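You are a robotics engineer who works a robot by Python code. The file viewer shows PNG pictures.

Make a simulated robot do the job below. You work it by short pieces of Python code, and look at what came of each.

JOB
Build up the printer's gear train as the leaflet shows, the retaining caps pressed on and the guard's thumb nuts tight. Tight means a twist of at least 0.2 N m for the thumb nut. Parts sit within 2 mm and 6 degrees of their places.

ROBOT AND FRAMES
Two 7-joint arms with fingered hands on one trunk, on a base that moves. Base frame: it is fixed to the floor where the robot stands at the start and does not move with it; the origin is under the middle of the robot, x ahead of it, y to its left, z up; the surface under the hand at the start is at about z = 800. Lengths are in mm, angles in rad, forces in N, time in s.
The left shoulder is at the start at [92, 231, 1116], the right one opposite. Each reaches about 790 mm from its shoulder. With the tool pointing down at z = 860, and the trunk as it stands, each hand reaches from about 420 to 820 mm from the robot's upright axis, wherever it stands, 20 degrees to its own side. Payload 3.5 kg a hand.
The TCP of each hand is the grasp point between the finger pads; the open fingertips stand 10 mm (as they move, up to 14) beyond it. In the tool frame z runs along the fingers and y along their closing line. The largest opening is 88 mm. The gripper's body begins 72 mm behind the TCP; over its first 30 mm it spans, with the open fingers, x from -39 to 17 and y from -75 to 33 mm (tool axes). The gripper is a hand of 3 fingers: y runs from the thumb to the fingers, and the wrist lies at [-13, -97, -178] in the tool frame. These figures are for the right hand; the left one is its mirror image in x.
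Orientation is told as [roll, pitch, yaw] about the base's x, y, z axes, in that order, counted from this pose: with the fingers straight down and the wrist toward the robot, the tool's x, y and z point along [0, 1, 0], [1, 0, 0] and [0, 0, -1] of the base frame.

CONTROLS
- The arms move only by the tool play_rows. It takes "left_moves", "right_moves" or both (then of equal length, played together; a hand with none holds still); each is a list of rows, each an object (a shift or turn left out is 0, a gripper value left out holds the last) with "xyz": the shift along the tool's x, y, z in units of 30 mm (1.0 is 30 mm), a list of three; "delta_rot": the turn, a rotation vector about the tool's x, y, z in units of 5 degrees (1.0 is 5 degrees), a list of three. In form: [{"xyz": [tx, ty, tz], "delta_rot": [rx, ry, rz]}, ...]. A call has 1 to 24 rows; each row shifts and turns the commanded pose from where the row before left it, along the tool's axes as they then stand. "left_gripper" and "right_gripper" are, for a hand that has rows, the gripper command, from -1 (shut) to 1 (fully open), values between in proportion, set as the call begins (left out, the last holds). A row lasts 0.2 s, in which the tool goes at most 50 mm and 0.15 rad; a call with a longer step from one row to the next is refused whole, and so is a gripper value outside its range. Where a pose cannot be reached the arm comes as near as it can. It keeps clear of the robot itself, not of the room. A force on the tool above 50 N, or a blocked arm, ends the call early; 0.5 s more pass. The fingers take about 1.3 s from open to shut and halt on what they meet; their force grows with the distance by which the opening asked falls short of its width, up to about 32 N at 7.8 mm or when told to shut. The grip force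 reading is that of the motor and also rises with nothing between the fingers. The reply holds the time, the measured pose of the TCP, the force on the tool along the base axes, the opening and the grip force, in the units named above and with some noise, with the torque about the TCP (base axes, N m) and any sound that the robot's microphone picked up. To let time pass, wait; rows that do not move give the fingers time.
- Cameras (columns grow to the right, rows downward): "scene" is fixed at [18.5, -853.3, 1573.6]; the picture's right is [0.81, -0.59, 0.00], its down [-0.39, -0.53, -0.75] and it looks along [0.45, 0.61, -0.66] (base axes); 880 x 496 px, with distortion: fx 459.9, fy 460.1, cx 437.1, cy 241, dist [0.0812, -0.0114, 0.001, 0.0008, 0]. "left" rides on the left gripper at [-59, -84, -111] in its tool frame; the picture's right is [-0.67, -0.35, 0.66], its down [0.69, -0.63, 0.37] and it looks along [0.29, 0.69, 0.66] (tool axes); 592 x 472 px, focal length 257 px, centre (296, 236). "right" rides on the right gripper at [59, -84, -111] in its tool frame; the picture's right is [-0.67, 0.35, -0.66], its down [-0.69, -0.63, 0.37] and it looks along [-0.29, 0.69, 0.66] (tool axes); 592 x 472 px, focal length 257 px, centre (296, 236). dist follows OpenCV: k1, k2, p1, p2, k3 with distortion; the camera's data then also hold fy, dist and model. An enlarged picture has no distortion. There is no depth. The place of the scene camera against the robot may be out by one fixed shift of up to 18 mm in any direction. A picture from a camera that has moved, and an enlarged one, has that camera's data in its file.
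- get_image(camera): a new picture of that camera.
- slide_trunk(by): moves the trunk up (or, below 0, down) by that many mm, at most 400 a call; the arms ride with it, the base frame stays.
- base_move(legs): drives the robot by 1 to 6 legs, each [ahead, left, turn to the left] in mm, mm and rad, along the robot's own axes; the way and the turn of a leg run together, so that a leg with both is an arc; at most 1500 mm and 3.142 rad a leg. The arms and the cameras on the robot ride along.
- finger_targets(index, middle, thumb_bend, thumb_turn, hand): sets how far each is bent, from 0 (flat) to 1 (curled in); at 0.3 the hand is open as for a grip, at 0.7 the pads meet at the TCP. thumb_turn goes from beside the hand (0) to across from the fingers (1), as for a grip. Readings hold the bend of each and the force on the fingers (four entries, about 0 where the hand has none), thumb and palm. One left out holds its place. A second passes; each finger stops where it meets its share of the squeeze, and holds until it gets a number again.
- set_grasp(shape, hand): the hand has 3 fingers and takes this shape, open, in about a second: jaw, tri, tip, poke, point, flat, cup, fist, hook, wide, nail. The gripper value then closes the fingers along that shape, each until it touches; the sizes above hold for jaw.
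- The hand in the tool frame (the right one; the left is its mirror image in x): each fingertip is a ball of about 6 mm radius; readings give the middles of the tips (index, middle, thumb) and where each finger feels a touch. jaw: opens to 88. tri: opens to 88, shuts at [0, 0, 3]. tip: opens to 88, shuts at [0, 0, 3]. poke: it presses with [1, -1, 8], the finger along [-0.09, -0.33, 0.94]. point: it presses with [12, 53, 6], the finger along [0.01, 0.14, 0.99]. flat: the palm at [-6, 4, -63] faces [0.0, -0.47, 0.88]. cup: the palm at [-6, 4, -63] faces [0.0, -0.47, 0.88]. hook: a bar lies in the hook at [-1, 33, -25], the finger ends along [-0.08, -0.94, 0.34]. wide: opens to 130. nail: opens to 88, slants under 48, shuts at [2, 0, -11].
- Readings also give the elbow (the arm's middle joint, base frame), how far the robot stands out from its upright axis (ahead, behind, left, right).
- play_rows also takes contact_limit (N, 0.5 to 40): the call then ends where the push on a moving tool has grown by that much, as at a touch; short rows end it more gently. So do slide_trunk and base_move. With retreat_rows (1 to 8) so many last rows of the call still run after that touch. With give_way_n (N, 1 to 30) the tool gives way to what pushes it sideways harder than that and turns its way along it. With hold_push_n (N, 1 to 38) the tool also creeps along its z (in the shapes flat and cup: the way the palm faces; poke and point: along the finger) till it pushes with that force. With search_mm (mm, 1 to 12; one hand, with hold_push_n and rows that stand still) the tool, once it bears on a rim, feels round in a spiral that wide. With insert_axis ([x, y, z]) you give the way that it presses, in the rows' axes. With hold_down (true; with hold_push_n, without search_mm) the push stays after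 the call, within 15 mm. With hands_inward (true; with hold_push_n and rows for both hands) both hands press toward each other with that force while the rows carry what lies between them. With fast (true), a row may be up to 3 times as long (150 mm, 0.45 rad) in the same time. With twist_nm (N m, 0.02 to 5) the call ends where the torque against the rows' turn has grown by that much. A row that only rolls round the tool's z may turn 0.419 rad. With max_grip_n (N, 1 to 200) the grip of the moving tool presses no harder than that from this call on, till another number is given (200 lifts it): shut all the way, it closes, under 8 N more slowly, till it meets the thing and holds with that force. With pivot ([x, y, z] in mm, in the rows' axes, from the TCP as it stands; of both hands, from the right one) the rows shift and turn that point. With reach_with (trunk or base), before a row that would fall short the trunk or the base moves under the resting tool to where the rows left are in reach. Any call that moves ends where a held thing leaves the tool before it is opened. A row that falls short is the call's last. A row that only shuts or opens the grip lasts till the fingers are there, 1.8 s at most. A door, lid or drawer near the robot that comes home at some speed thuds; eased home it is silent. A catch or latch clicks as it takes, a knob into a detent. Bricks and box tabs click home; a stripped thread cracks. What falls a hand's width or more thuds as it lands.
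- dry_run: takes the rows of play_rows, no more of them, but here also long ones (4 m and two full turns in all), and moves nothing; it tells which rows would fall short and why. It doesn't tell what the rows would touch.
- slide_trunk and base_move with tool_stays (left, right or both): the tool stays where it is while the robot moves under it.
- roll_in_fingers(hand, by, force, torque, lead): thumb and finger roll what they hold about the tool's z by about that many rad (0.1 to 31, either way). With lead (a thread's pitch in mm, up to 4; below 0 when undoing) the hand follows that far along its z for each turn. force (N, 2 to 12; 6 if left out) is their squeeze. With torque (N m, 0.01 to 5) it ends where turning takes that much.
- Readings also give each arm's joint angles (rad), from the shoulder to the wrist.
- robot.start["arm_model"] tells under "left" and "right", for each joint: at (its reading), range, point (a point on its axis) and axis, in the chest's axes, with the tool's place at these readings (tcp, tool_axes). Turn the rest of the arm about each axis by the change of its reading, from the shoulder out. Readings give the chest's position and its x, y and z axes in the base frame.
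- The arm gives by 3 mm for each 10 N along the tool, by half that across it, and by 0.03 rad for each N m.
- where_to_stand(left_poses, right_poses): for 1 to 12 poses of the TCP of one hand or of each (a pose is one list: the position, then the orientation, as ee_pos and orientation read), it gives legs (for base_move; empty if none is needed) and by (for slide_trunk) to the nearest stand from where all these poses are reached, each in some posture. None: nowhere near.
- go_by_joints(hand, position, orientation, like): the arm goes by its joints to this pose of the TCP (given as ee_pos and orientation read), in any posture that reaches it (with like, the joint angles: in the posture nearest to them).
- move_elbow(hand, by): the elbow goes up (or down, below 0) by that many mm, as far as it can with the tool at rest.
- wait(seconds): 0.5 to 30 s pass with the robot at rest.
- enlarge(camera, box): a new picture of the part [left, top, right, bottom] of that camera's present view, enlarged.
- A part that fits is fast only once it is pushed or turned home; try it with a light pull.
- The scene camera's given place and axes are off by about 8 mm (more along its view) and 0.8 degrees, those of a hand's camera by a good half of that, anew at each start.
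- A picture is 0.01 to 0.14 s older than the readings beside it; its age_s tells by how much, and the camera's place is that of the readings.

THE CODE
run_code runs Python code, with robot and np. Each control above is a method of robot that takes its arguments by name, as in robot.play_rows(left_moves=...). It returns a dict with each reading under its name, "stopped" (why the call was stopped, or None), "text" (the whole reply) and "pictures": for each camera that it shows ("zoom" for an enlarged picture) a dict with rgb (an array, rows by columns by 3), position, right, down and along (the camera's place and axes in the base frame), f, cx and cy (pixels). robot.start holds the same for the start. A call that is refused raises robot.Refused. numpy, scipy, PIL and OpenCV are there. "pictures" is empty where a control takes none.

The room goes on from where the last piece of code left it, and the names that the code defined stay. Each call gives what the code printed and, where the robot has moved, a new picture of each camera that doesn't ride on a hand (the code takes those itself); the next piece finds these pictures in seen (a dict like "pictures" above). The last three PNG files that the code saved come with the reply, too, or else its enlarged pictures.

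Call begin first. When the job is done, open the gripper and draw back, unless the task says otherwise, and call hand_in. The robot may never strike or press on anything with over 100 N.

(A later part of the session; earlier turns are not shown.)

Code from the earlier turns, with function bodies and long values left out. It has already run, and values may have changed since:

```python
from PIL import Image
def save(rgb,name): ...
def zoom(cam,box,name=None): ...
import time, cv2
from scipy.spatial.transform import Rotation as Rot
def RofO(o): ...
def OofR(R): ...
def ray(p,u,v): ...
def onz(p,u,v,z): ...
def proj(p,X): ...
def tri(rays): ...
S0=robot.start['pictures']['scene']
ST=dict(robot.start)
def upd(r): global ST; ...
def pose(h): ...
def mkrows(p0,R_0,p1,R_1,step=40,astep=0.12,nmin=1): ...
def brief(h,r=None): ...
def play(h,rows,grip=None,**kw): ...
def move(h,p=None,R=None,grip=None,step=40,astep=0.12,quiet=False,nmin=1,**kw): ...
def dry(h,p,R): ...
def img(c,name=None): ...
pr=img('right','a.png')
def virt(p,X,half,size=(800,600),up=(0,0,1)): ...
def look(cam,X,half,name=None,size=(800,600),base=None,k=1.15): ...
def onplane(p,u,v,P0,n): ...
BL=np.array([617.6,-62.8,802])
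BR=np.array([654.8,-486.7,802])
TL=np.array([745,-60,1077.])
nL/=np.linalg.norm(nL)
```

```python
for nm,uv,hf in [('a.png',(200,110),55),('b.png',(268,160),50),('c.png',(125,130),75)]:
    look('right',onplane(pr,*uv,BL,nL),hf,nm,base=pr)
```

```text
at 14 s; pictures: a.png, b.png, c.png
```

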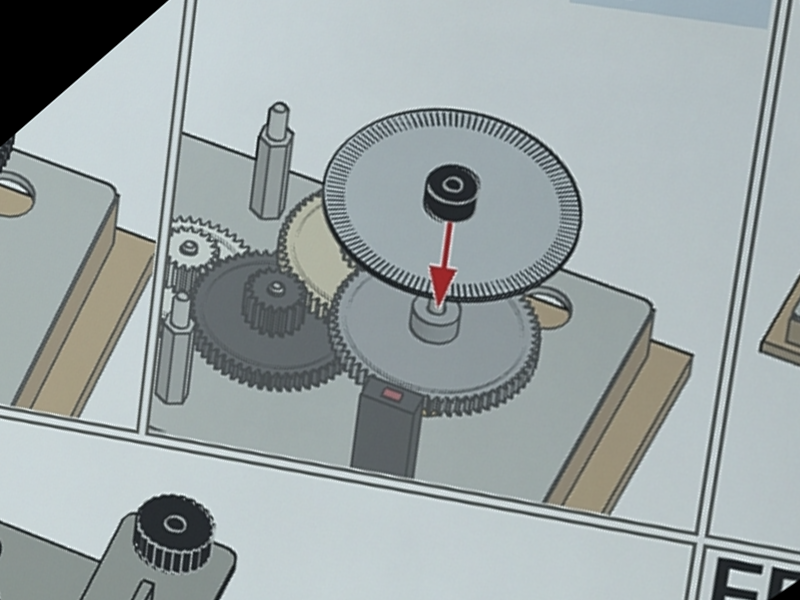

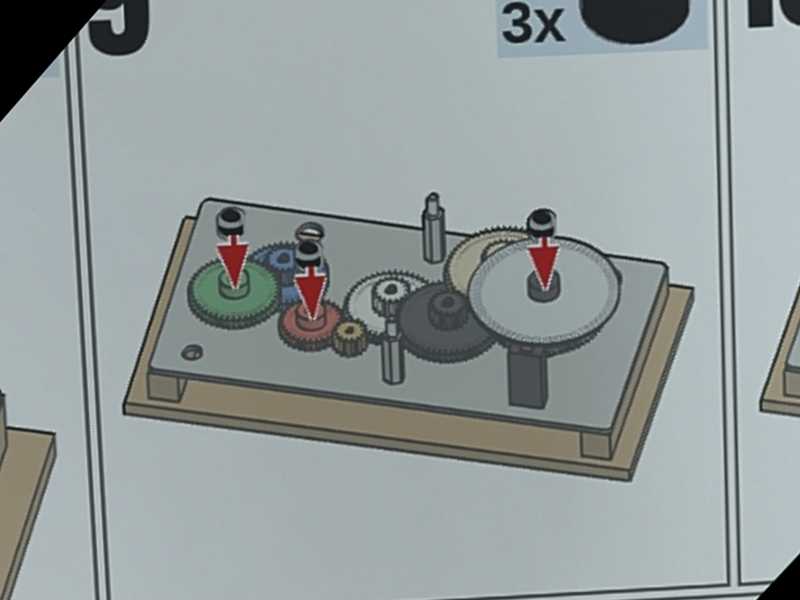

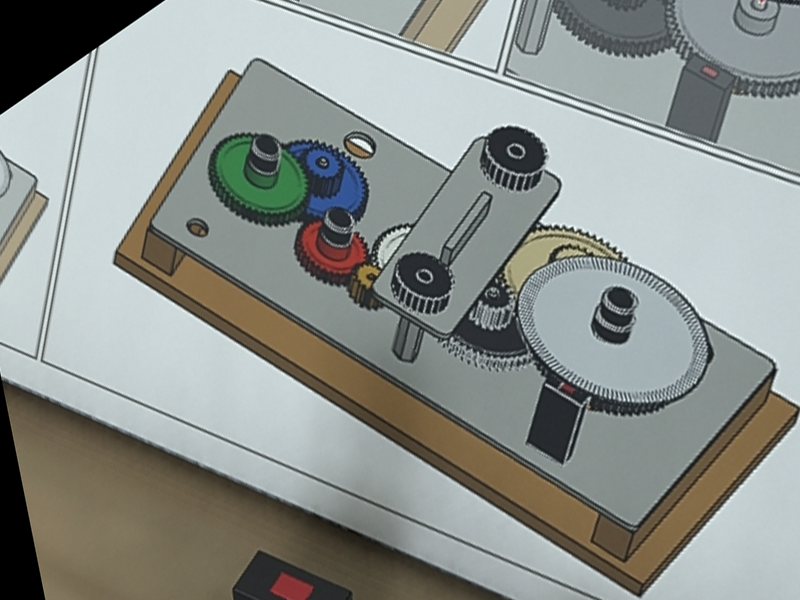

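```python
X5=onplane(pr,375,150,BL,nL); X7=onplane(pr,140,35,BL,nL)
look('right',X5,55,'b.png',base=pr)
move('right',[560,-260,1010],[0,0,0])
pr=img('right')
X2=onplane(S0,515,155,BL,nL); X7=onplane(S0,498,196,BL,nL)
look('right',X2,52,'a.png',base=pr)
look('right',X7,55,'c.png',base=pr)
```

```text
right t=16.2 pos=[ 558.6 -259.1 1008.9] o=[0.002, 0.0, 0.002] F=[-0.6  0.7  0.1] M=[ 0.03  0.03 -0.03] open=87.6 gf=0.0 stop=None
at 16 s; pictures: scene, b.png, a.png, c.png
```

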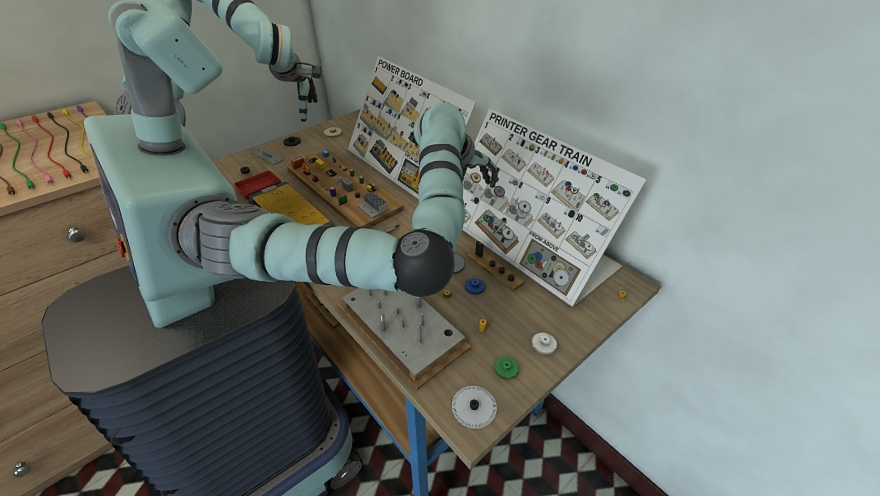

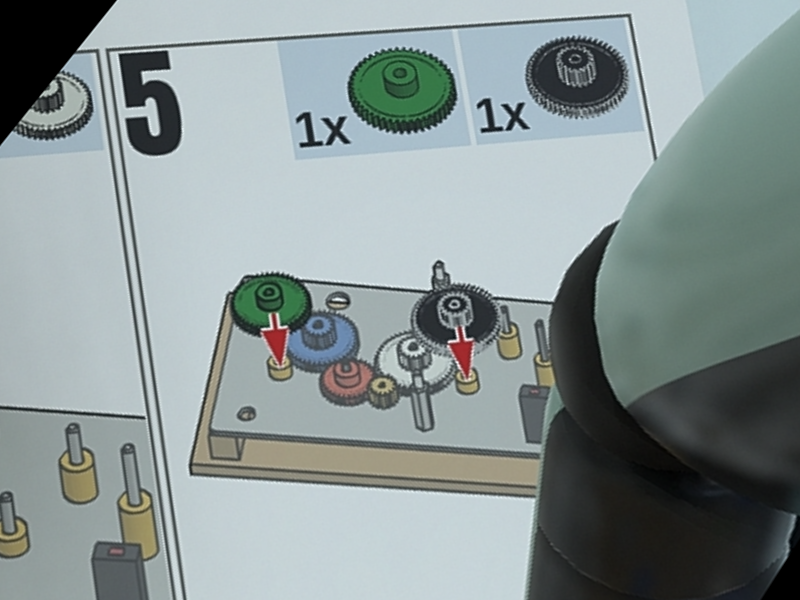

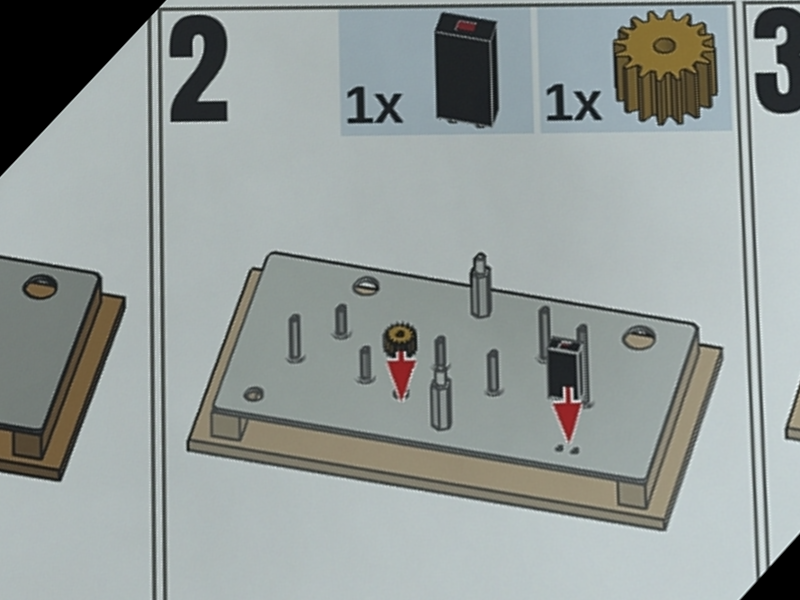

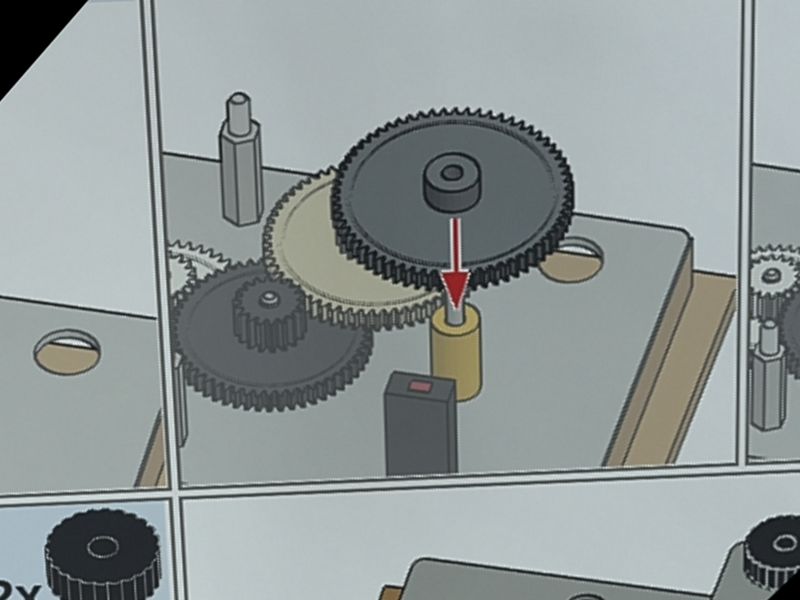

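```python
from scipy.optimize import least_squares
AM=robot.start['arm_model']
def fk_chest(h,q):
    m=AM[h]; R=np.eye(3); t=np.zeros(3); pts=[]
    for i in range(7):
        a=np.array(m['axis'][i]);a=a/np.linalg.norm(a); c=np.array(m['point'][i])
        pts.append(R@c+t)
        Ri=Rot.from_rotvec(a*(q[i]-m['at'][i])).as_matrix()
        t=t+R@(c-Ri@c); R=R@Ri
    return R@np.array(m['tcp'])+t, R@np.array(m['tool_axes']).T, pts
def chest(): return np.array(ST['chest position']),np.array(ST['chest axes']).T
def fk(h,q,ch=None):
    cp,cR=ch or chest(); p,R,pts=fk_chest(h,q)
    return cp+cR@p,cR@R,[cp+cR@x for x in pts]
def ik(h,p,R,q0=None,ch=None,w=0.02):
    R=np.array(R,float)
    if R.shape==(3,): R=RofO(R)
    rg=np.array(AM[h]['range']); mid=rg.mean(1); hw=(rg[:,1]-rg[:,0])/2
    q0=np.clip(np.array(ST[h+'_joint angles'] if q0 is None else q0),rg[:,0]+1e-3,rg[:,1]-1e-3)
    def res(q):
        pp,RR,_=fk(h,q,ch)
        return np.r_[(pp-p),300*Rot.from_matrix(RR@R.T).as_rotvec(),1.0*((q-mid)/hw)**7]
    s=least_squares(res,q0,bounds=(rg[:,0],rg[:,1]),max_nfev=60)
    err=np.linalg.norm(s.fun[:6]); marg=np.min(np.minimum(s.x-rg[:,0],rg[:,1]-s.x))
    return s.x,err,marg
for h in('left','right'):
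    p_,R_,pts=fk(h,ST[h+'_joint angles']); print(p_,ST[h+'_ee_pos'],OofR(R_),ST[h+'_orientation'],pts[3])
cp,cR=chest()
t0=time.time()
for back in (0,150,220):
  for tgt in [(340,-220,870),(340,-400,870),(600,-300,830)]:
    out=[]
    for yaw in (-1.2,-0.6,0,0.6,1.2,1.6):
        q,e,m=ik('right',np.array(tgt),[0,0,yaw],ch=(cp-[back,0,0],cR)); out.append(f"{yaw}:e{e:.0f},m{m:.2f}")
    print(back,tgt,out)
print(time.time()-t0)
```

```text
[ 396.58  162.38 1081.72] [399.8, 160.8, 1076.7] [-0.  -0.   0.9] [-0.002, -0.002, 0.901] [ 249.84  358.79 1342.38]
[ 556.75 -258.24 1013.21] [558.6, -259.1, 1008.9] [-0. -0. -0.] [0.002, 0.0, 0.002] [ 268.86 -478.9  1136.82]
0 (340, -220, 870) ['-1.2:e0,m0.00', '-0.6:e45,m0.00', '0:e65,m0.00', '0.6:e32,m0.00', '1.2:e24,m0.00', '1.6:e70,m0.00']
0 (340, -400, 870) ['-1.2:e5,m0.00', '-0.6:e13,m0.00', '0:e0,m0.01', '0.6:e0,m0.18', '1.2:e0,m0.14', '1.6:e0,m0.12']
0 (600, -300, 830) ['-1.2:e0,m0.55', '-0.6:e0,m0.32', '0:e0,m0.47', '0.6:e27,m0.00', '1.2:e0,m0.10', '1.6:e0,m0.19']
150 (340, -220, 870) ['-1.2:e0,m0.52', '-0.6:e0,m0.32', '0:e0,m0.21', '0.6:e0,m0.37', '1.2:e57,m0.00', '1.6:e3,m0.00']
150 (340, -400, 870) ['-1.2:e0,m0.35', '-0.6:e0,m0.25', '0:e0,m0.45', '0.6:e49,m0.00', '1.2:e21,m0.00', '1.6:e2,m0.00']
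150 (600, -300, 830) ['-1.2:e22,m0.16', '-0.6:e0,m0.59', '0:e1,m0.00', '0.6:e90,m0.00', '1.2:e57,m0.16', '1.6:e88,m0.16']
220 (340, -220, 870) ['-1.2:e0,m0.56', '-0.6:e0,m0.41', '0:e0,m0.36', '0.6:e0,m0.22', '1.2:e0,m0.00', '1.6:e0,m0.08']
220 (340, -400, 870) ['-1.2:e0,m0.47', '-0.6:e0,m0.37', '0:e0,m0.44', '0.6:e61,m0.00', '1.2:e0,m0.06', '1.6:e0,m0.15']
220 (600, -300, 830) ['-1.2:e81,m0.16', '-0.6:e49,m0.16', '0:e52,m0.00', '0.6:e128,m0.00', '1.2:e114,m0.14', '1.6:e144,m0.08']
11.299642562866211
at 16 s; pictures: none, as the robot has not moved
```

```python
def camR(p): 
    M=np.array([p['right'],p['down'],p['along']],float).T
    U,_,Vt=np.linalg.svd(M); return U@Vt
def mosaic(cam,n=3):
    b=img(cam); H,W=b['rgb'].shape[:2]
    out=np.zeros((H*n,W*n,3),np.float32); wt=np.zeros((H*n,W*n),np.float32)
    Kq=np.array([[b['f']*n,0,b['cx']*n],[0,b['f']*n,b['cy']*n],[0,0,1]]); Rq=camR(b)
    for i in range(n):
        for j in range(n):
            box=[max(0,W*i/n-8),max(0,H*j/n-8),min(W,W*(i+1)/n+8),min(H,H*(j+1)/n+8)]
            z=zoom(cam,np.round(box))
            Kp=np.array([[z['f'],0,z['cx']],[0,z['f'],z['cy']],[0,0,1]])
            Hm=Kp@camR(z).T@Rq@np.linalg.inv(Kq)
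            im=cv2.warpPerspective(z['rgb'].astype(np.float32),Hm,(W*n,H*n),flags=cv2.INTER_LINEAR|cv2.WARP_INVERSE_MAP)
            m=cv2.warpPerspective(np.ones(z['rgb'].shape[:2],np.float32),Hm,(W*n,H*n),flags=cv2.INTER_LINEAR|cv2.WARP_INVERSE_MAP)
            out+=im; wt+=m
    q=dict(b); q['rgb']=(out/np.maximum(wt,1e-3)[...,None]).clip(0,255).astype(np.uint8); q['f']=b['f']*n;q['cx']=b['cx']*n;q['cy']=b['cy']*n
    if cam!='scene': q['tcp']=pose(cam)
    return q
z=zoom('left',[0,0,200,160]); print({k:v for k,v in z.items() if k!='rgb'}); b=img('left');print({k:v for k,v in b.items() if k!='rgb'})
def reach(h,p,o):
    return 'every row is in reach' in dry(h,p,o)['text']
move('right',[480,-380,1050],[0,0,-0.3])
VL=[]
t0=time.time()
for p_,o in [([430,170,1000],[0,0,0.7]),([440,220,960],[0,0,0.2]),([440,250,960],[0,0,-0.5])]:
    if reach('left',p_,o):
        move('left',p_,o); robot.wait(seconds=0.5); VL.append(mosaic('left'))
    else: print('skip',p_,o)
print(time.time()-t0)
save(cv2.resize(VL[-1]['rgb'],None,fx=0.5,fy=0.5,interpolation=cv2.INTER_AREA),'a.png')
```

```text
{'position': array([ 394.5,   58.2, 1190. ]), 'right': array([ 0.31, -0.69, -0.66]), 'down': array([-0.93, -0.07, -0.37]), 'along': array([ 0.21,  0.72, -0.66]), 'f': 758.8, 'cx': 873.2, 'cy': 696.2, 'age_s': 0.041}
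{'position': array([ 394.5,   58.2, 1190. ]), 'right': array([ 0.31, -0.69, -0.66]), 'down': array([-0.93, -0.07, -0.37]), 'along': array([ 0.21,  0.72, -0.66]), 'f': 257.2, 'cx': 296.0, 'cy': 236.0, 'age_s': 0.041}
right t=17.5 pos=[ 480.8 -380.3 1053.5] o=[-0.002, -0.009, -0.308] F=[-0.9 -0.1 -0.3] M=[ 0.   -0.01  0.01] open=87.6 gf=0.1 stop=None
left t=18.6 pos=[432.4 170.3 998.2] o=[-0.001, -0.005, 0.695] F=[ 0.5  0.2 -0.2] M=[ 0.04 -0.02  0.02] open=87.8 gf=0.1 stop=None
left t=20.6 pos=[437.8 220.5 960.5] o=[0.001, 0.005, 0.201] F=[ 0.1 -0.3  0. ] M=[ 0.01  0.02 -0.01] open=87.8 gf=0.1 stop=None
left t=22.8 pos=[439.6 249.1 960.1] o=[-0.001, 0.0, -0.502] F=[ 0.2 -0.6 -0.5] M=[ 0.01 -0.01 -0.01] open=87.8 gf=0.0 stop=None
55.57786703109741
at 23 s; pictures: scene, a.png
```

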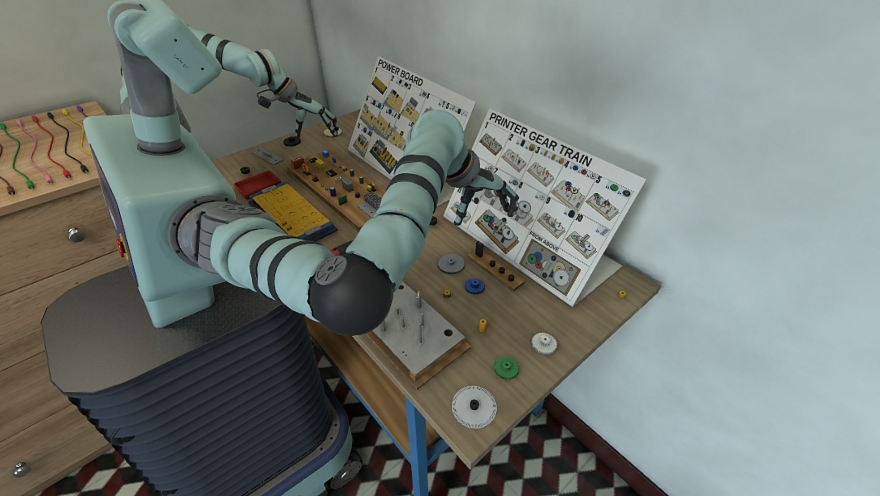

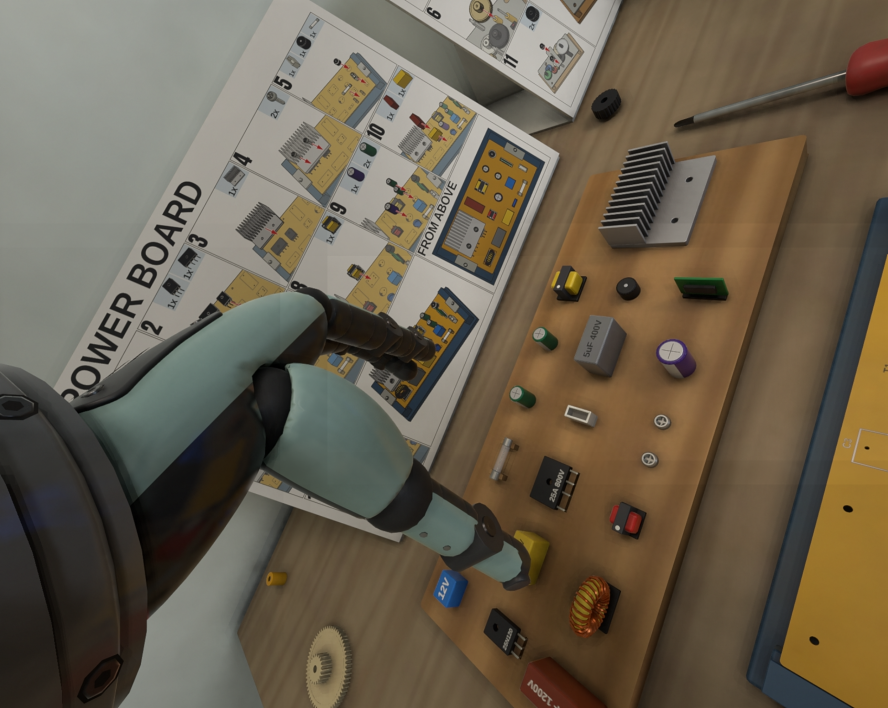

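```python
for p_,o in [([450,280,960],[0,0,-1.2]),([430,300,960],[0,0,-1.7]),([450,250,970],[0.4,0,-0.6]),([450,250,970],[0,0.35,-0.3]),([470,230,970],[0,-0.4,0.]),([450,200,970],[-0.35,0,0.2]),([500,260,930],[0,0,0])]:
    if reach('left',p_,o):
        move('left',p_,o); upd(robot.wait(seconds=0.5)); VL.append(mosaic('left',2))
    else: print('skip',p_,o)
save(np.vstack([np.hstack([cv2.resize(v['rgb'],(296,236),interpolation=cv2.INTER_AREA) for v in (VL+VL)[k*3:k*3+3]]) for k in range(3)]),'a.png')
```

```text
left t=24.9 pos=[450.  280.2 959.7] o=[-0.006, -0.004, -1.194] F=[-0.1  0.6 -0.5] M=[-0.03  0.01  0.02] open=87.8 gf=0.2 stop=None
left t=26.9 pos=[430.6 301.6 959.7] o=[0.003, 0.007, -1.702] F=[ 0.4  0.  -0.3] M=[-0.01 -0.05  0.01] open=87.8 gf=0.1 stop=None
left t=29.8 pos=[450.8 249.2 970.6] o=[0.402, -0.001, -0.601] F=[ 0.1 -0.9  0.5] M=[0.02 0.02 0.01] open=87.8 gf=0.1 stop=None
left t=31.8 pos=[449.4 249.5 969. ] o=[-0.003, 0.347, -0.298] F=[-0.4  0.5 -0.4] M=[ 0.02 -0.01 -0.06] open=87.8 gf=0.0 stop=None
skip [470, 230, 970] [0, -0.4, 0.0]
left t=34.0 pos=[449.  199.6 970.6] o=[-0.352, 0.008, 0.202] F=[-0.2  0.1  0.1] M=[ 0.   -0.01  0.02] open=87.8 gf=0.0 stop=None
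left t=35.8 pos=[501.2 260.5 931.3] o=[0.001, -0.006, -0.004] F=[-0.1 -0.7 -0.4] M=[-0.02 -0.02  0.01] open=87.8 gf=0.2 stop=None
at 36 s; pictures: scene, a.png
```

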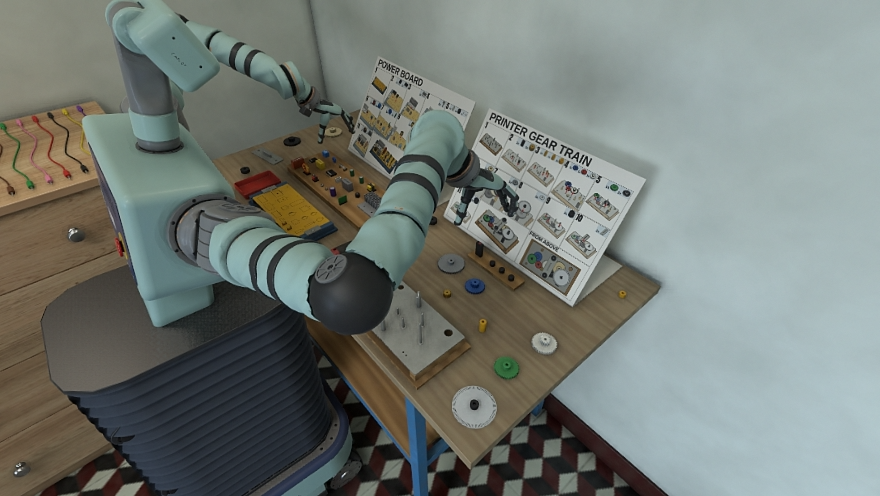

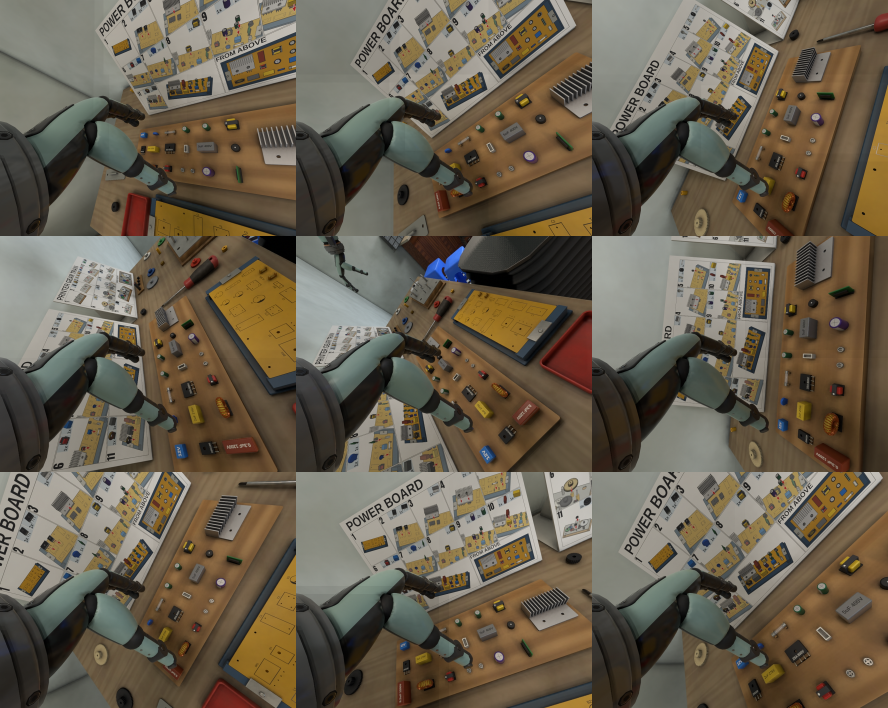

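```python
sift=cv2.SIFT_create(nfeatures=6000,contrastThreshold=0.015)
def handmask(cam,shape):
    poly=np.array([(0,235),(45,255),(130,205),(205,185),(240,200),(298,228),(292,270),(280,300),(362,375),(350,400),(300,385),(230,350),(175,320),(110,415),(100,472),(0,472)],float)
    if cam=='right': poly[:,0]=592-poly[:,0]
    m=np.full(shape[:2],255,np.uint8); cv2.fillPoly(m,[(poly*shape[1]/592).astype(np.int32)],0); return m
def feats(v,cam,planes):
    g=cv2.cvtColor(v['rgb'],cv2.COLOR_RGB2GRAY); m=handmask(cam,g.shape) if cam!='scene' else np.full(g.shape,255,np.uint8)
    out=[]
    K=np.array([[v['f'],0,v['cx']],[0,v['f'],v['cy']],[0,0,1]]); Rc=camR(v)
    for (P0,e1,e2,w,h,s) in planes:
        Hm=K@Rc.T@np.c_[e1/s,e2/s,P0-v['position']]
        sz=(int(w*s),int(h*s))
        im=cv2.warpPerspective(g,Hm,sz,flags=cv2.INTER_LINEAR|cv2.WARP_INVERSE_MAP)
        mm=cv2.warpPerspective(m,Hm,sz,flags=cv2.INTER_NEAREST|cv2.WARP_INVERSE_MAP)
        xx,yy=np.meshgrid(np.arange(sz[0]),np.arange(sz[1])); mm[(Hm[2,0]*xx+Hm[2,1]*yy+Hm[2,2])<=10]=0
        mm=cv2.erode(mm,np.ones((15,15),np.uint8))
        kp,d=sift.detectAndCompute(im,mm)
        if d is None: out.append(None); continue
        xy=np.array([k.pt for k in kp]); uv=(Hm@np.c_[xy,np.ones(len(xy))].T).T; uv=uv[:,:2]/uv[:,2:]+0.5
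        n=np.c_[(uv[:,0]-v['cx'])/v['f'],(uv[:,1]-v['cy'])/v['f'],np.ones(len(uv))]
        out.append((xy/s,d,n))
    return out
def matchall(F,maxd=25):
    M=[];bf=cv2.BFMatcher()
    for i in range(len(F)):
        for j in range(i+1,len(F)):
            for a,b in zip(F[i],F[j]):
                if a is None or b is None or len(a[0])<3 or len(b[0])<3: continue
                ms=[m for m,n in bf.knnMatch(a[1],b[1],k=2) if m.distance<0.7*n.distance and np.linalg.norm(a[0][m.queryIdx]-b[0][m.trainIdx])<maxd]
                ms=sorted(ms,key=lambda m:m.distance)[:80]
                for m in ms: M.append((i,j,a[2][m.queryIdx],b[2][m.trainIdx]))
    return M
def calib(V,M,perview=False,sp=0.3,sr=0.001,x0=None,fs=False):
    I=np.array([m[0] for m in M]);J=np.array([m[1] for m in M]);A=np.array([m[2] for m in M]);B=np.array([m[3] for m in M])
    Rs=np.array([camR(v) for v in V]);Ps=np.array([v['position'] for v in V],float);n=len(V)
    def geo(x):
        R=Rs@Rot.from_rotvec(x[3:6]/1000).as_matrix(); P=Ps+Rs@x[:3]
        if perview:
            y=x[7:].reshape(n,6); R=Rot.from_rotvec(y[:,3:]/1000).as_matrix()@R; P=P+y[:,:3]
        k=np.array([1+x[6]/1000*fs,1+x[6]/1000*fs,1])
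        a=np.einsum('nij,nj->ni',R[I],A*k);b=np.einsum('nij,nj->ni',R[J],B*k)
        a/=np.linalg.norm(a,axis=1)[:,None];b/=np.linalg.norm(b,axis=1)[:,None]
        return a,b,P
    def res(x):
        a,b,P=geo(x); t=P[J]-P[I]
        na=np.cross(t,a);nb=np.cross(t,b)
        e=np.einsum('ni,ni->n',na,b)/np.sqrt((na**2).sum(1)+(nb**2).sum(1))*1000
        pr=[x[:3]/10,x[3:6]/20,x[6:7]/10]
        if perview:
            y=x[7:].reshape(n,6); pr+=[(y[:,:3]/sp).ravel(),(y[:,3:]/(sr*1000)).ravel()]
        return np.r_[e,np.concatenate(pr)]
    x=np.zeros(7+6*n*perview)
    if x0 is not None: x[:7]=x0[:7]
    for fsca in (5,1):
        s=least_squares(res,x,loss='cauchy',f_scale=fsca);x=s.x
    e=s.fun[:len(M)]
    print('n',len(M),'median |e| mrad',np.median(np.abs(e)).round(3),'dt',x[:3],'dr',x[3:6],'f',x[6].round(2))
    if perview: print(x[7:].reshape(n,6))
    return x
e1=(BL-BR)/np.linalg.norm(BL-BR); e2=np.cross(nL,e1); e2*=np.sign(e2[2])
planesL=[(np.array([230,-100,820.]),np.array([1.,0,0]),np.array([0,1.,0]),400,700,2.5),(BL+0*e1,e1,e2,520,320,2.5)]
t0=time.time()
FL=[feats(v,'left',planesL) for v in VL]; ML=matchall(FL); print(time.time()-t0)
xL=calib(VL,ML); calib(VL,ML,fs=True); xL2=calib(VL,ML,True,x0=xL)
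```

```text
26.097448587417603
n 5029 median |e| mrad 0.999 dt [ 2.25 -4.65 -5.44] dr [ -0.74  -5.11 -14.77] f 0.0
n 5029 median |e| mrad 0.978 dt [ 2.35 -4.48 -6.73] dr [ -0.09  -5.88 -14.3 ] f -6.53
n 5029 median |e| mrad 0.132 dt [ 1.94 -4.53 -2.96] dr [  0.7   -3.23 -10.68] f 0.0
[[-0.03 -0.06 -0.27 -0.38 -0.82  0.34]
 [ 0.07 -0.02 -0.03  0.46  0.3  -0.29]
 [ 0.07  0.46 -0.72 -0.28  0.46  0.23]
 [-0.07 -1.03  0.1  -0.16 -0.47 -0.07]
 [-0.06  0.07  0.53  0.08 -0.43 -0.3 ]
 [ 1.24 -0.03  0.21 -0.47  0.22 -0.06]
 [ 0.79  0.39 -0.14 -0.37 -0.19  0.06]
 [-0.97 -0.02  0.89 -0.    1.03  2.1 ]
 [-1.47 -0.37 -0.05  1.19 -0.08 -0.45]]
at 36 s; pictures: none, as the robot has not moved
```

```python
CAL={'left':xL2[:6].copy(),'right':np.zeros(6)}
def cal(p,cam):
    if cam not in CAL or p.get('cal'): return p
    x=CAL[cam]; Rc=camR(p); q=dict(p)
    q['position']=np.array(p['position'])+Rc@x[:3]; R=Rc@Rot.from_rotvec(x[3:6]/1000).as_matrix()
    q['right'],q['down'],q['along']=R.T; q['cal']=True; q['nom']=(np.array(p['position']),Rc)
    return q
def img(c,name=None):
    r=robot.get_image(camera=c); p=cal(r['pictures'][c],c)
    if name: save(p['rgb'],name)
    return p
def zoom(cam,box,name=None):
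    r=robot.enlarge(camera=cam,box=[int(b) for b in box]); p=cal(r['pictures']['zoom'],cam)
    if name: save(p['rgb'],name)
    return p
print('room corner',onplane(S0,325,100,[865,-559,800],np.array([1,0.088,0])))
for p_,o in [([400,500,950],[0,0,0.3]),([400,500,950],[0,0,0.8]),([400,500,950],[0,0,0.0])]:
    print(dry('left',p_,o)['text']); q,e,m=ik('left',np.array(p_),o); print(q,e,m,fk('left',q)[2][3])
```

```text
room corner [735.09 917.3  744.42]
every row is in reach
left fingertips at the last pose, as now bent (base frame): [[448.0, 509.0, 948.0], [445.0, 523.0, 947.0], [352.0, 484.0, 949.0]]
[ 1.47  2.25 -1.53  2.17  1.59 -0.83  0.98] 0.0010708331925791254 0.3166274647448182 [  30.26  509.93 1212.15]
every row is in reach
left fingertips at the last pose, as now bent (base frame): [[437.0, 531.0, 948.0], [428.0, 541.0, 947.0], [365.0, 463.0, 949.0]]
[ 1.47  2.15 -1.46  2.24  1.49 -1.29  1.81] 0.002392773820482542 0.27604635457718585 [  58.31  516.73 1207.32]
every row is in reach
left fingertips at the last pose, as now bent (base frame): [[449.0, 494.0, 948.0], [450.0, 508.0, 947.0], [350.0, 499.0, 949.0]]
[ 1.48  2.26 -1.57  2.07  1.93 -0.71  0.33] 0.0009172949612572427 0.3105431954428597 [  28.03  509.94 1210.81]
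at 36 s; pictures: scene
```

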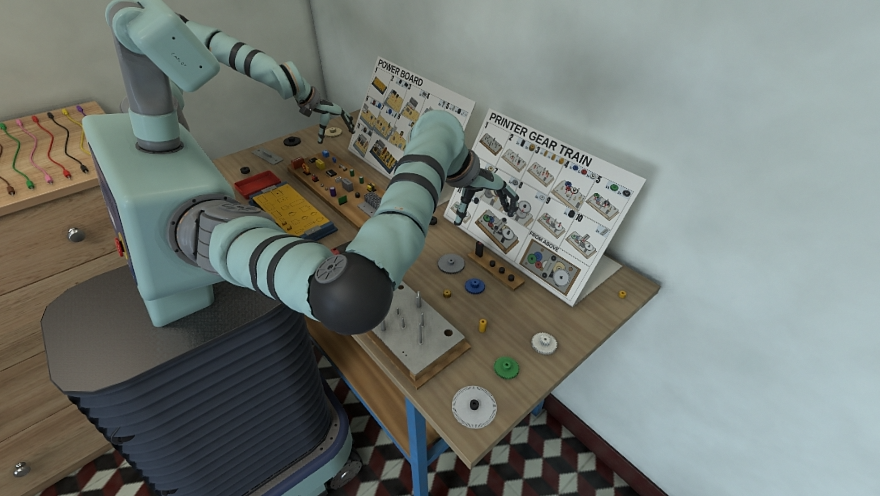

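```python
move('left',[430,500,930],[0,0,0.8]); upd(robot.wait(seconds=0.5)); A1=mosaic('left',3)
move('left',[450,540,920],[0,0,-0.4]); upd(robot.wait(seconds=0.5)); A2=mosaic('left',3)
save(cv2.resize(A1['rgb'],None,fx=0.5,fy=0.5,interpolation=cv2.INTER_AREA),'a.png')
save(cv2.resize(A2['rgb'],None,fx=0.5,fy=0.5,interpolation=cv2.INTER_AREA),'b.png')
```

```text
left t=38.7 pos=[430.3 500.4 928.6] o=[-0.003, 0.002, 0.803] F=[ 0.6 -0.7 -0.6] M=[0.01 0.01 0.01] open=87.8 gf=0.0 stop=None
left t=41.9 pos=[450.1 539.3 921. ] o=[-0.001, -0.002, -0.402] F=[-0.4 -0.5  0. ] M=[0.   0.03 0.  ] open=87.8 gf=0.1 stop=None
at 42 s; pictures: scene, a.png, b.png
```

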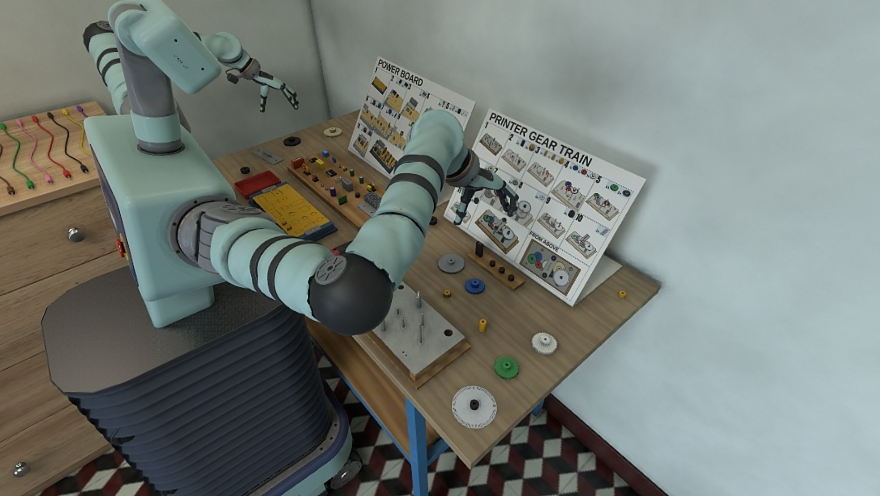

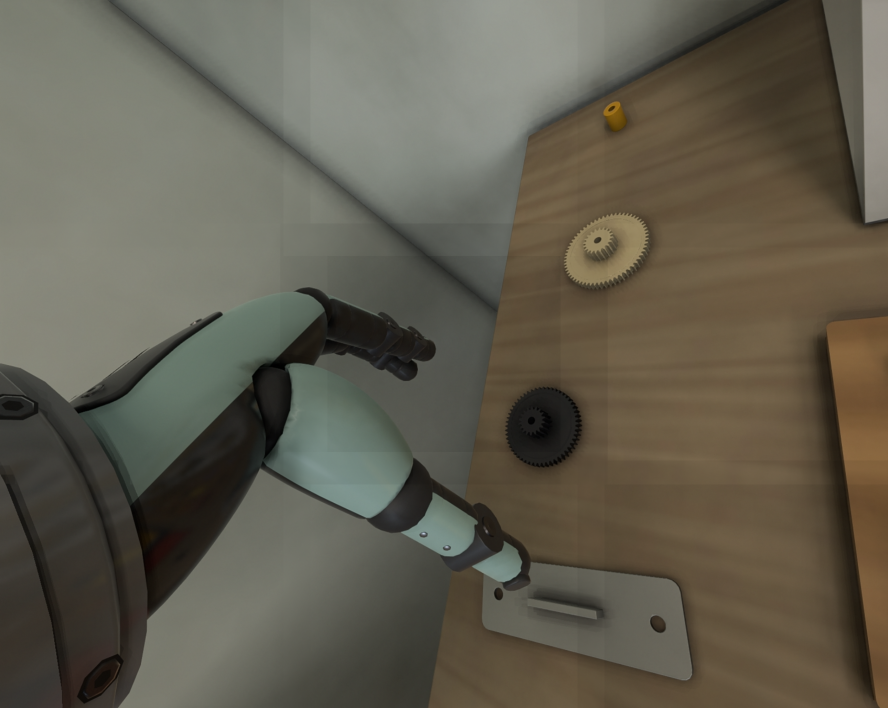

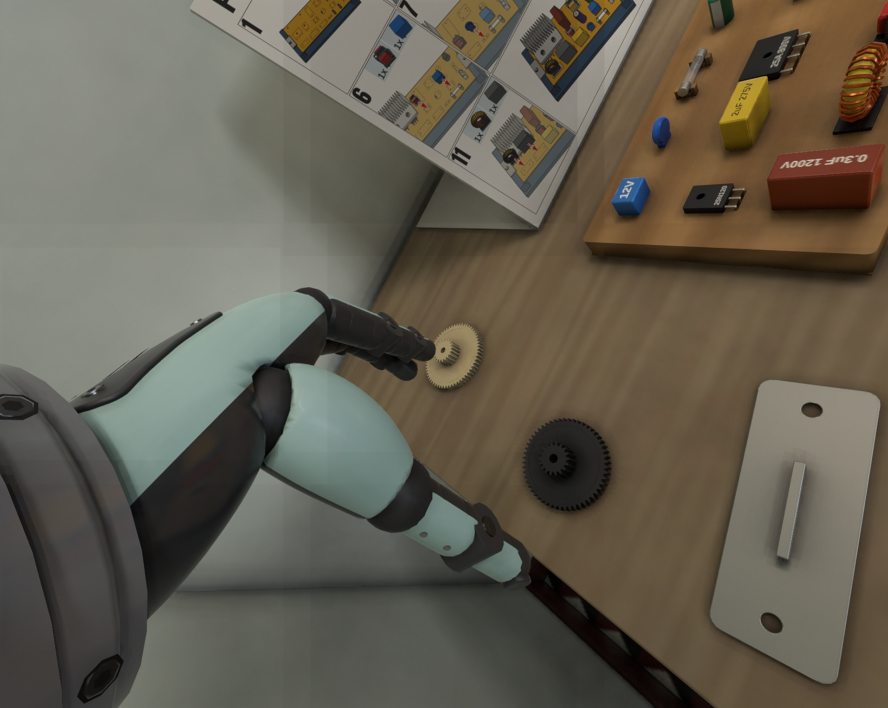

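```python
from scipy import ndimage as ndi
from PIL import ImageDraw
def ortho(p,C,half,px=400):
    # top-down view of plane z=C[2]; up=+x, left=+y
    s=px/(2*half); K=np.array([[p['f'],0,p['cx']-0.5],[0,p.get('fy',p['f']),p['cy']-0.5],[0,0,1]])
    P0=np.array(C,float)+[half-0.5/s,half-0.5/s,0]
    Hm=K@camR(p).T@np.c_[np.array([0,-1,0])/s,np.array([-1,0,0])/s,P0-p['position']]
    return cv2.warpPerspective(np.asarray(p['rgb']).astype(np.uint8),Hm,(px,px),flags=cv2.INTER_CUBIC|cv2.WARP_INVERSE_MAP)
def gam(im,g): return (255*(im/255.)**g).astype(np.uint8)
def orthog(p,C,half,px=400,tick=5,g=1,circ=()):
    im=Image.fromarray(gam(ortho(p,C,half,px),g)); d=ImageDraw.Draw(im); s=px/(2*half)
    for k in range(-int(half/tick),int(half/tick)+1):
        t=px/2+k*tick*s; L=10 if k==0 else 5
        d.line([t,0,t,L],fill=(255,255,0));d.line([0,t,L,t],fill=(255,255,0));d.line([t,px,t,px-L],fill=(255,255,0));d.line([px,t,px-L,t],fill=(255,255,0))
    d.line([px/2-4,px/2,px/2+4,px/2],fill=(0,255,0));d.line([px/2,px/2-4,px/2,px/2+4],fill=(0,255,0))
    for r in circ: d.ellipse([px/2-r*s,px/2-r*s,px/2+r*s,px/2+r*s],outline=(0,255,255))
    return np.array(im)
def gray(p):
    if 'g' not in p: p['g']=cv2.GaussianBlur(np.asarray(p['rgb']).astype(np.float32).mean(2),(0,0),0.8)
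    return p['g']
def samp(p,X):
    uv=proj(p,X.reshape(-1,3))-0.5
    return ndi.map_coordinates(gray(p),[uv[:,1],uv[:,0]],order=1,mode='nearest').reshape(X.shape[:-1])
def fithole(p,C,r=2.5,rng=3,sign=1,dr=0.25,rr=(0.7,1.3)):
    # best circle, darker inside (sign=1), in plane z=C[2]
    th=np.linspace(0,2*np.pi,48,endpoint=False);U=np.c_[np.cos(th),np.sin(th),0*th]
    C=np.array(C,float);rs=np.linspace(r*rr[0],r*rr[1],9)
    for rg,st in((rng,0.25),(0.3,0.05)):
        g=np.arange(-rg,rg+1e-6,st);G=np.stack(np.meshgrid(g,g,[0],indexing='ij'),-1).reshape(-1,3)+C
        best=(-1e9,)
        for r_ in rs:
            d=sign*(samp(p,G[:,None]+U*(r_+dr))-samp(p,G[:,None]+U*(r_-dr)))
            sc=(np.sign(d)*np.sqrt(np.abs(d))).mean(1);k=sc.argmax()
            if sc[k]>best[0]: best=(sc[k],G[k],r_)
        C=best[1];rs=best[2]+np.linspace(-0.15,0.15,7)
    return best[1],best[2],best[0]
def rayto(p,X):
    d=np.array(X)-p['position'];return np.array(p['position']),d/np.linalg.norm(d)
def holetri(ps,C,r=2.5,rng=2,**kw):
    fs=[fithole(p,C,r,rng,**kw) for p in ps]
    X,e=tri([rayto(p,f[0]) for p,f in zip(ps,fs)])
    return X,np.round(e,2),np.round([f[1] for f in fs],2),np.round([f[2] for f in fs],1)
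def t2(a,b): return tri([ray(A1,2*a[0],2*a[1]),ray(A2,2*b[0],2*b[1])])
for n,a,b,r in [('black',(531,421),(553,458),2.2),('cream',(598,240),(443,350),2.2),('gh1',(657.5,624),(812,409.5),3.5),('gh2',(498.5,594),(771,622),3.5)]:
    X,e=t2(a,b);print(n,X,e,holetri([A1,A2],X,r))
print('tray corner',t2((828,324),(585,241)),'guard corner',t2((680,580),(762,381)))
Xb=holetri([A1,A2],t2((531,421),(553,458))[0],2.2)[0]
Xc=holetri([A1,A2],t2((598,240),(443,350))[0],2.2)[0]
save(np.vstack([np.hstack([orthog(p,X,30,440,g=g) for p in (A1,A2)]) for X,g in((Xb,0.5),(Xc,1))]),'a.png')
```

```text
black [462.07 532.28 820.61] [0.5414852324779451, 0.5414852324780028] (array([462.4 , 532.54, 819.59]), array([0.69, 0.69]), array([2.58, 2.58]), array([3.6, 4.2], dtype=float32))
cream [597.38 507.15 819.52] [0.6440338615402083, 0.644033861540267] (array([597.21, 507.35, 819.57]), array([0.63, 0.63]), array([2.58, 2.53]), array([5.9, 5.3], dtype=float32))
gh1 [374.93 452.68 806.5 ] [0.648558113886567, 0.6485581138866399] (array([374.91, 452.68, 805.75]), array([0.57, 0.57]), array([3.4, 3.4]), array([6.7, 8.3], dtype=float32))
gh2 [354.79 540.29 806.88] [0.5718229422493263, 0.5718229422493106] (array([354.66, 540.55, 806.34]), array([0.65, 0.65]), array([3.29, 3.35]), array([5.9, 8. ], dtype=float32))
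tray corner (array([521.8 , 391.95, 819.58]), [1.1989740962991005, 1.1989740962991557]) guard corner (array([396.62, 445.75, 801.96]), [0.6758472425389074, 0.6758472425389349])
at 42 s; pictures: a.png
```

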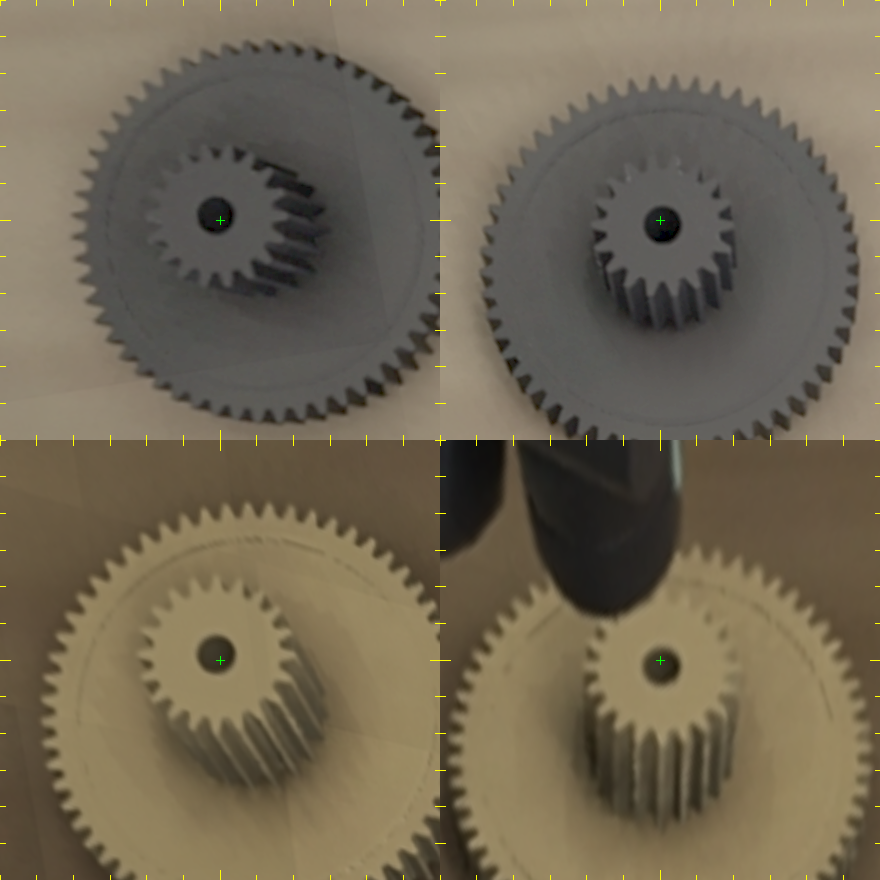

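```python
Z={'xyz':[0,0,0],'delta_rot':[0,0,0]}
def grip(h,g,**kw): return play(h,[Z],g,**kw)
ims=[]
for sh in ('jaw','tri','tip','nail'):
    upd(robot.set_grasp(shape=sh,hand='left'))
    for g in (-0.2,-0.5,-0.75,-0.9):
        r=grip('left',g); upd(robot.wait(seconds=0.5))
        print(sh,g,ST['left_opening'],ST['left_fingertips'],ST['left_bend'])
        if g==-0.5: ims.append(cv2.resize(zoom('left',[200,200,380,344])['rgb'],(440,350)))
save(gam(np.vstack([np.hstack(ims[:2]),np.hstack(ims[2:])]),0.7),'a.png')
```

```text
jaw -0.2 35.7 [[-5.7, 23.3, 3.0], [9.1, 23.7, 3.2], [-0.1, -24.2, 2.3]] [0.54, 0.54, 0.53, 1.0]
jaw -0.5 20.4 [[-4.8, 17.0, 4.3], [9.5, 17.5, 4.0], [0.0, -18.1, 3.4]] [0.6, 0.6, 0.61, 1.0]
jaw -0.75 11.6 [[-4.9, 11.3, 2.5], [8.9, 12.1, 3.7], [-0.1, -12.1, 1.6]] [0.65, 0.65, 0.65, 1.0]
jaw -0.9 4.3 [[-5.5, 8.9, 3.2], [9.3, 8.3, 3.0], [-0.4, -8.4, 1.5]] [0.68, 0.68, 0.68, 1.0]
tri -0.2 35.9 [[-6.8, 23.4, 3.4], [7.5, 24.2, 2.2], [0.3, -25.0, 1.4]] [0.54, 0.54, 0.52, 1.0]
tri -0.5 22.3 [[-6.2, 17.6, 2.8], [7.4, 17.4, 3.4], [-0.3, -17.2, 3.1]] [0.6, 0.6, 0.6, 1.0]
tri -0.75 10.5 [[-7.2, 10.8, 4.1], [7.3, 10.1, 2.9], [-0.3, -11.8, 2.6]] [0.65, 0.65, 0.65, 1.0]
tri -0.9 5.0 [[-7.5, 7.2, 4.2], [7.4, 8.1, 2.9], [1.0, -9.1, 2.3]] [0.67, 0.68, 0.68, 1.0]
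tip -0.2 36.1 [[-1.2, 23.5, 2.8], [8.0, -3.6, -39.1], [-0.3, -23.6, 1.8]] [0.54, 0.93, 0.53, 1.0]
tip -0.5 21.1 [[-0.5, 17.0, 3.1], [6.8, -1.9, -40.9], [-0.1, -17.5, 2.5]] [0.59, 0.93, 0.6, 1.0]
tip -0.75 8.5 [[0.5, 11.3, 2.8], [6.8, -1.9, -40.9], [-0.6, -12.0, 2.8]] [0.65, 0.93, 0.67, 1.0]
tip -0.9 4.9 [[-0.8, 8.1, 3.1], [6.9, -3.7, -39.2], [-0.4, -8.5, 2.1]] [0.67, 0.93, 0.68, 1.0]
nail -0.2 35.4 [[-0.6, 24.2, -11.7], [6.7, -2.5, -40.2], [-1.1, -23.6, -11.3]] [0.62, 0.93, 0.43, 1.0]
nail -0.5 21.9 [[-2.5, 16.8, -11.1], [6.7, -2.5, -40.2], [-2.0, -18.2, -10.8]] [0.71, 0.93, 0.5, 1.0]
nail -0.75 10.8 [[-2.9, 11.2, -10.1], [7.3, -2.4, -38.9], [-2.1, -11.9, -11.8]] [0.73, 0.93, 0.5, 1.0]
nail -0.9 5.0 [[-2.5, 7.9, -10.7], [6.5, -3.4, -39.7], [-2.7, -8.7, -13.0]] [0.74, 0.93, 0.5, 1.0]
at 75 s; pictures: scene, a.png
```

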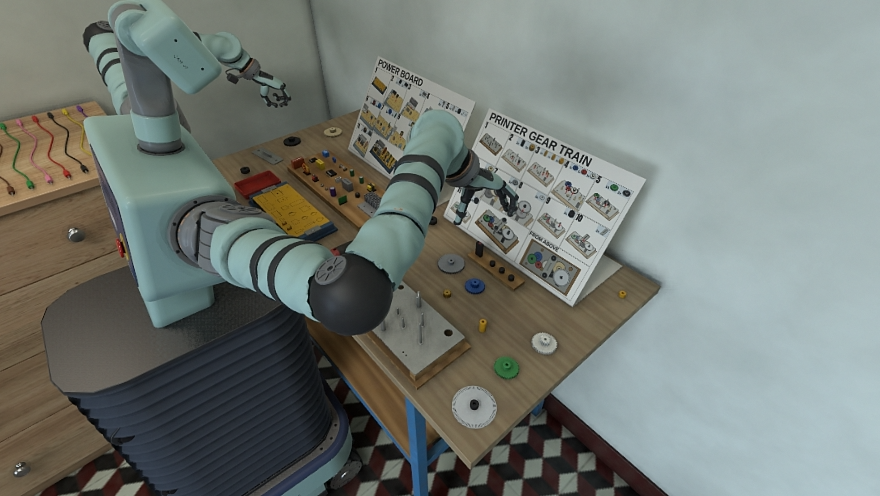

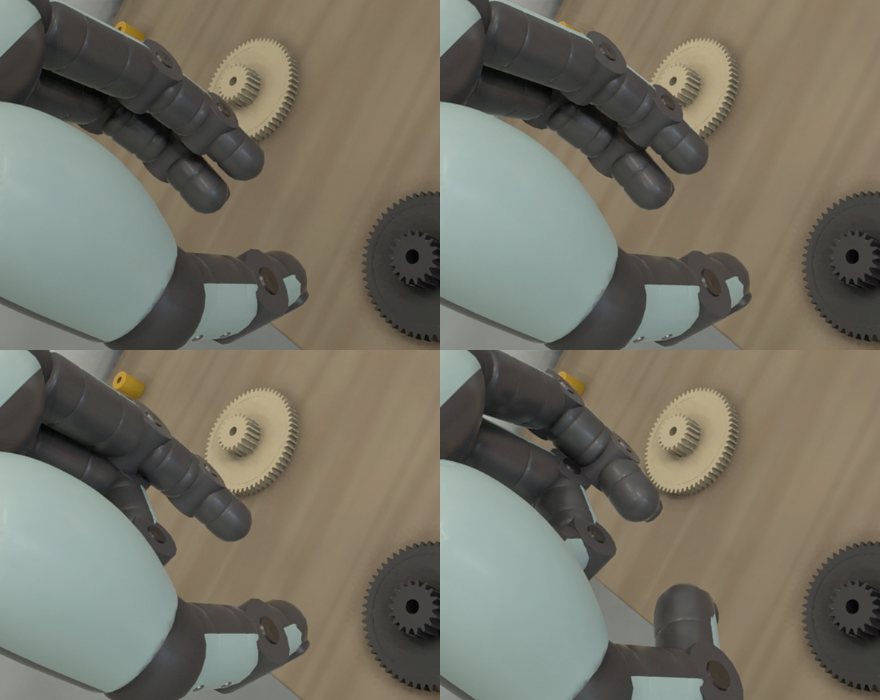

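```python
def gv(mm): return mm/44.-1
def settle(t=0.5): return upd(robot.wait(seconds=t))
def goto(h,p,R=None,tol=0.3,atol=0.004,n=3,quiet=False,**kw):
    p=np.array(p,float)
    if R is None: R=pose(h)[1]
    R=np.array(R,float)
    if R.shape==(3,): R=RofO(R)
    r=move(h,p,R,quiet=True,**kw)
    for i in range(n):
        if r['stopped']: break
        settle(0.5)
        pp,RR=pose(h); e=np.linalg.norm(pp-p); ea=np.linalg.norm(Rot.from_matrix(RR.T@R).as_rotvec())
        if (e<tol and ea<atol) or e>8: break
        r=move(h,p,R,quiet=True,**{k:v for k,v in kw.items() if k=='contact_limit'})
    if not quiet: brief(h,{**ST,'stopped':r['stopped']})
    return r
upd(robot.set_grasp(shape='tri',hand='left')); grip('left',gv(34))
goto('left',[Xb[0],Xb[1],850],[0,0,0.4])
p=img('left'); q=look('left',Xb,40,'a.png',base=p)
print(fithole(q['raw'],Xb,2.55))
```

```text
left t=82.1 pos=[462.3 533.5 850.4] o=[0.003, 0.003, 0.399] F=[ 0.3 -0.6 -0.8] M=[ 0.    0.   -0.03] open=34.7 gf=0.0 stop=None
(array([459.15, 534.04, 819.59]), np.float64(1.82625), np.float32(0.5472803))
at 82 s; pictures: scene, a.png
```

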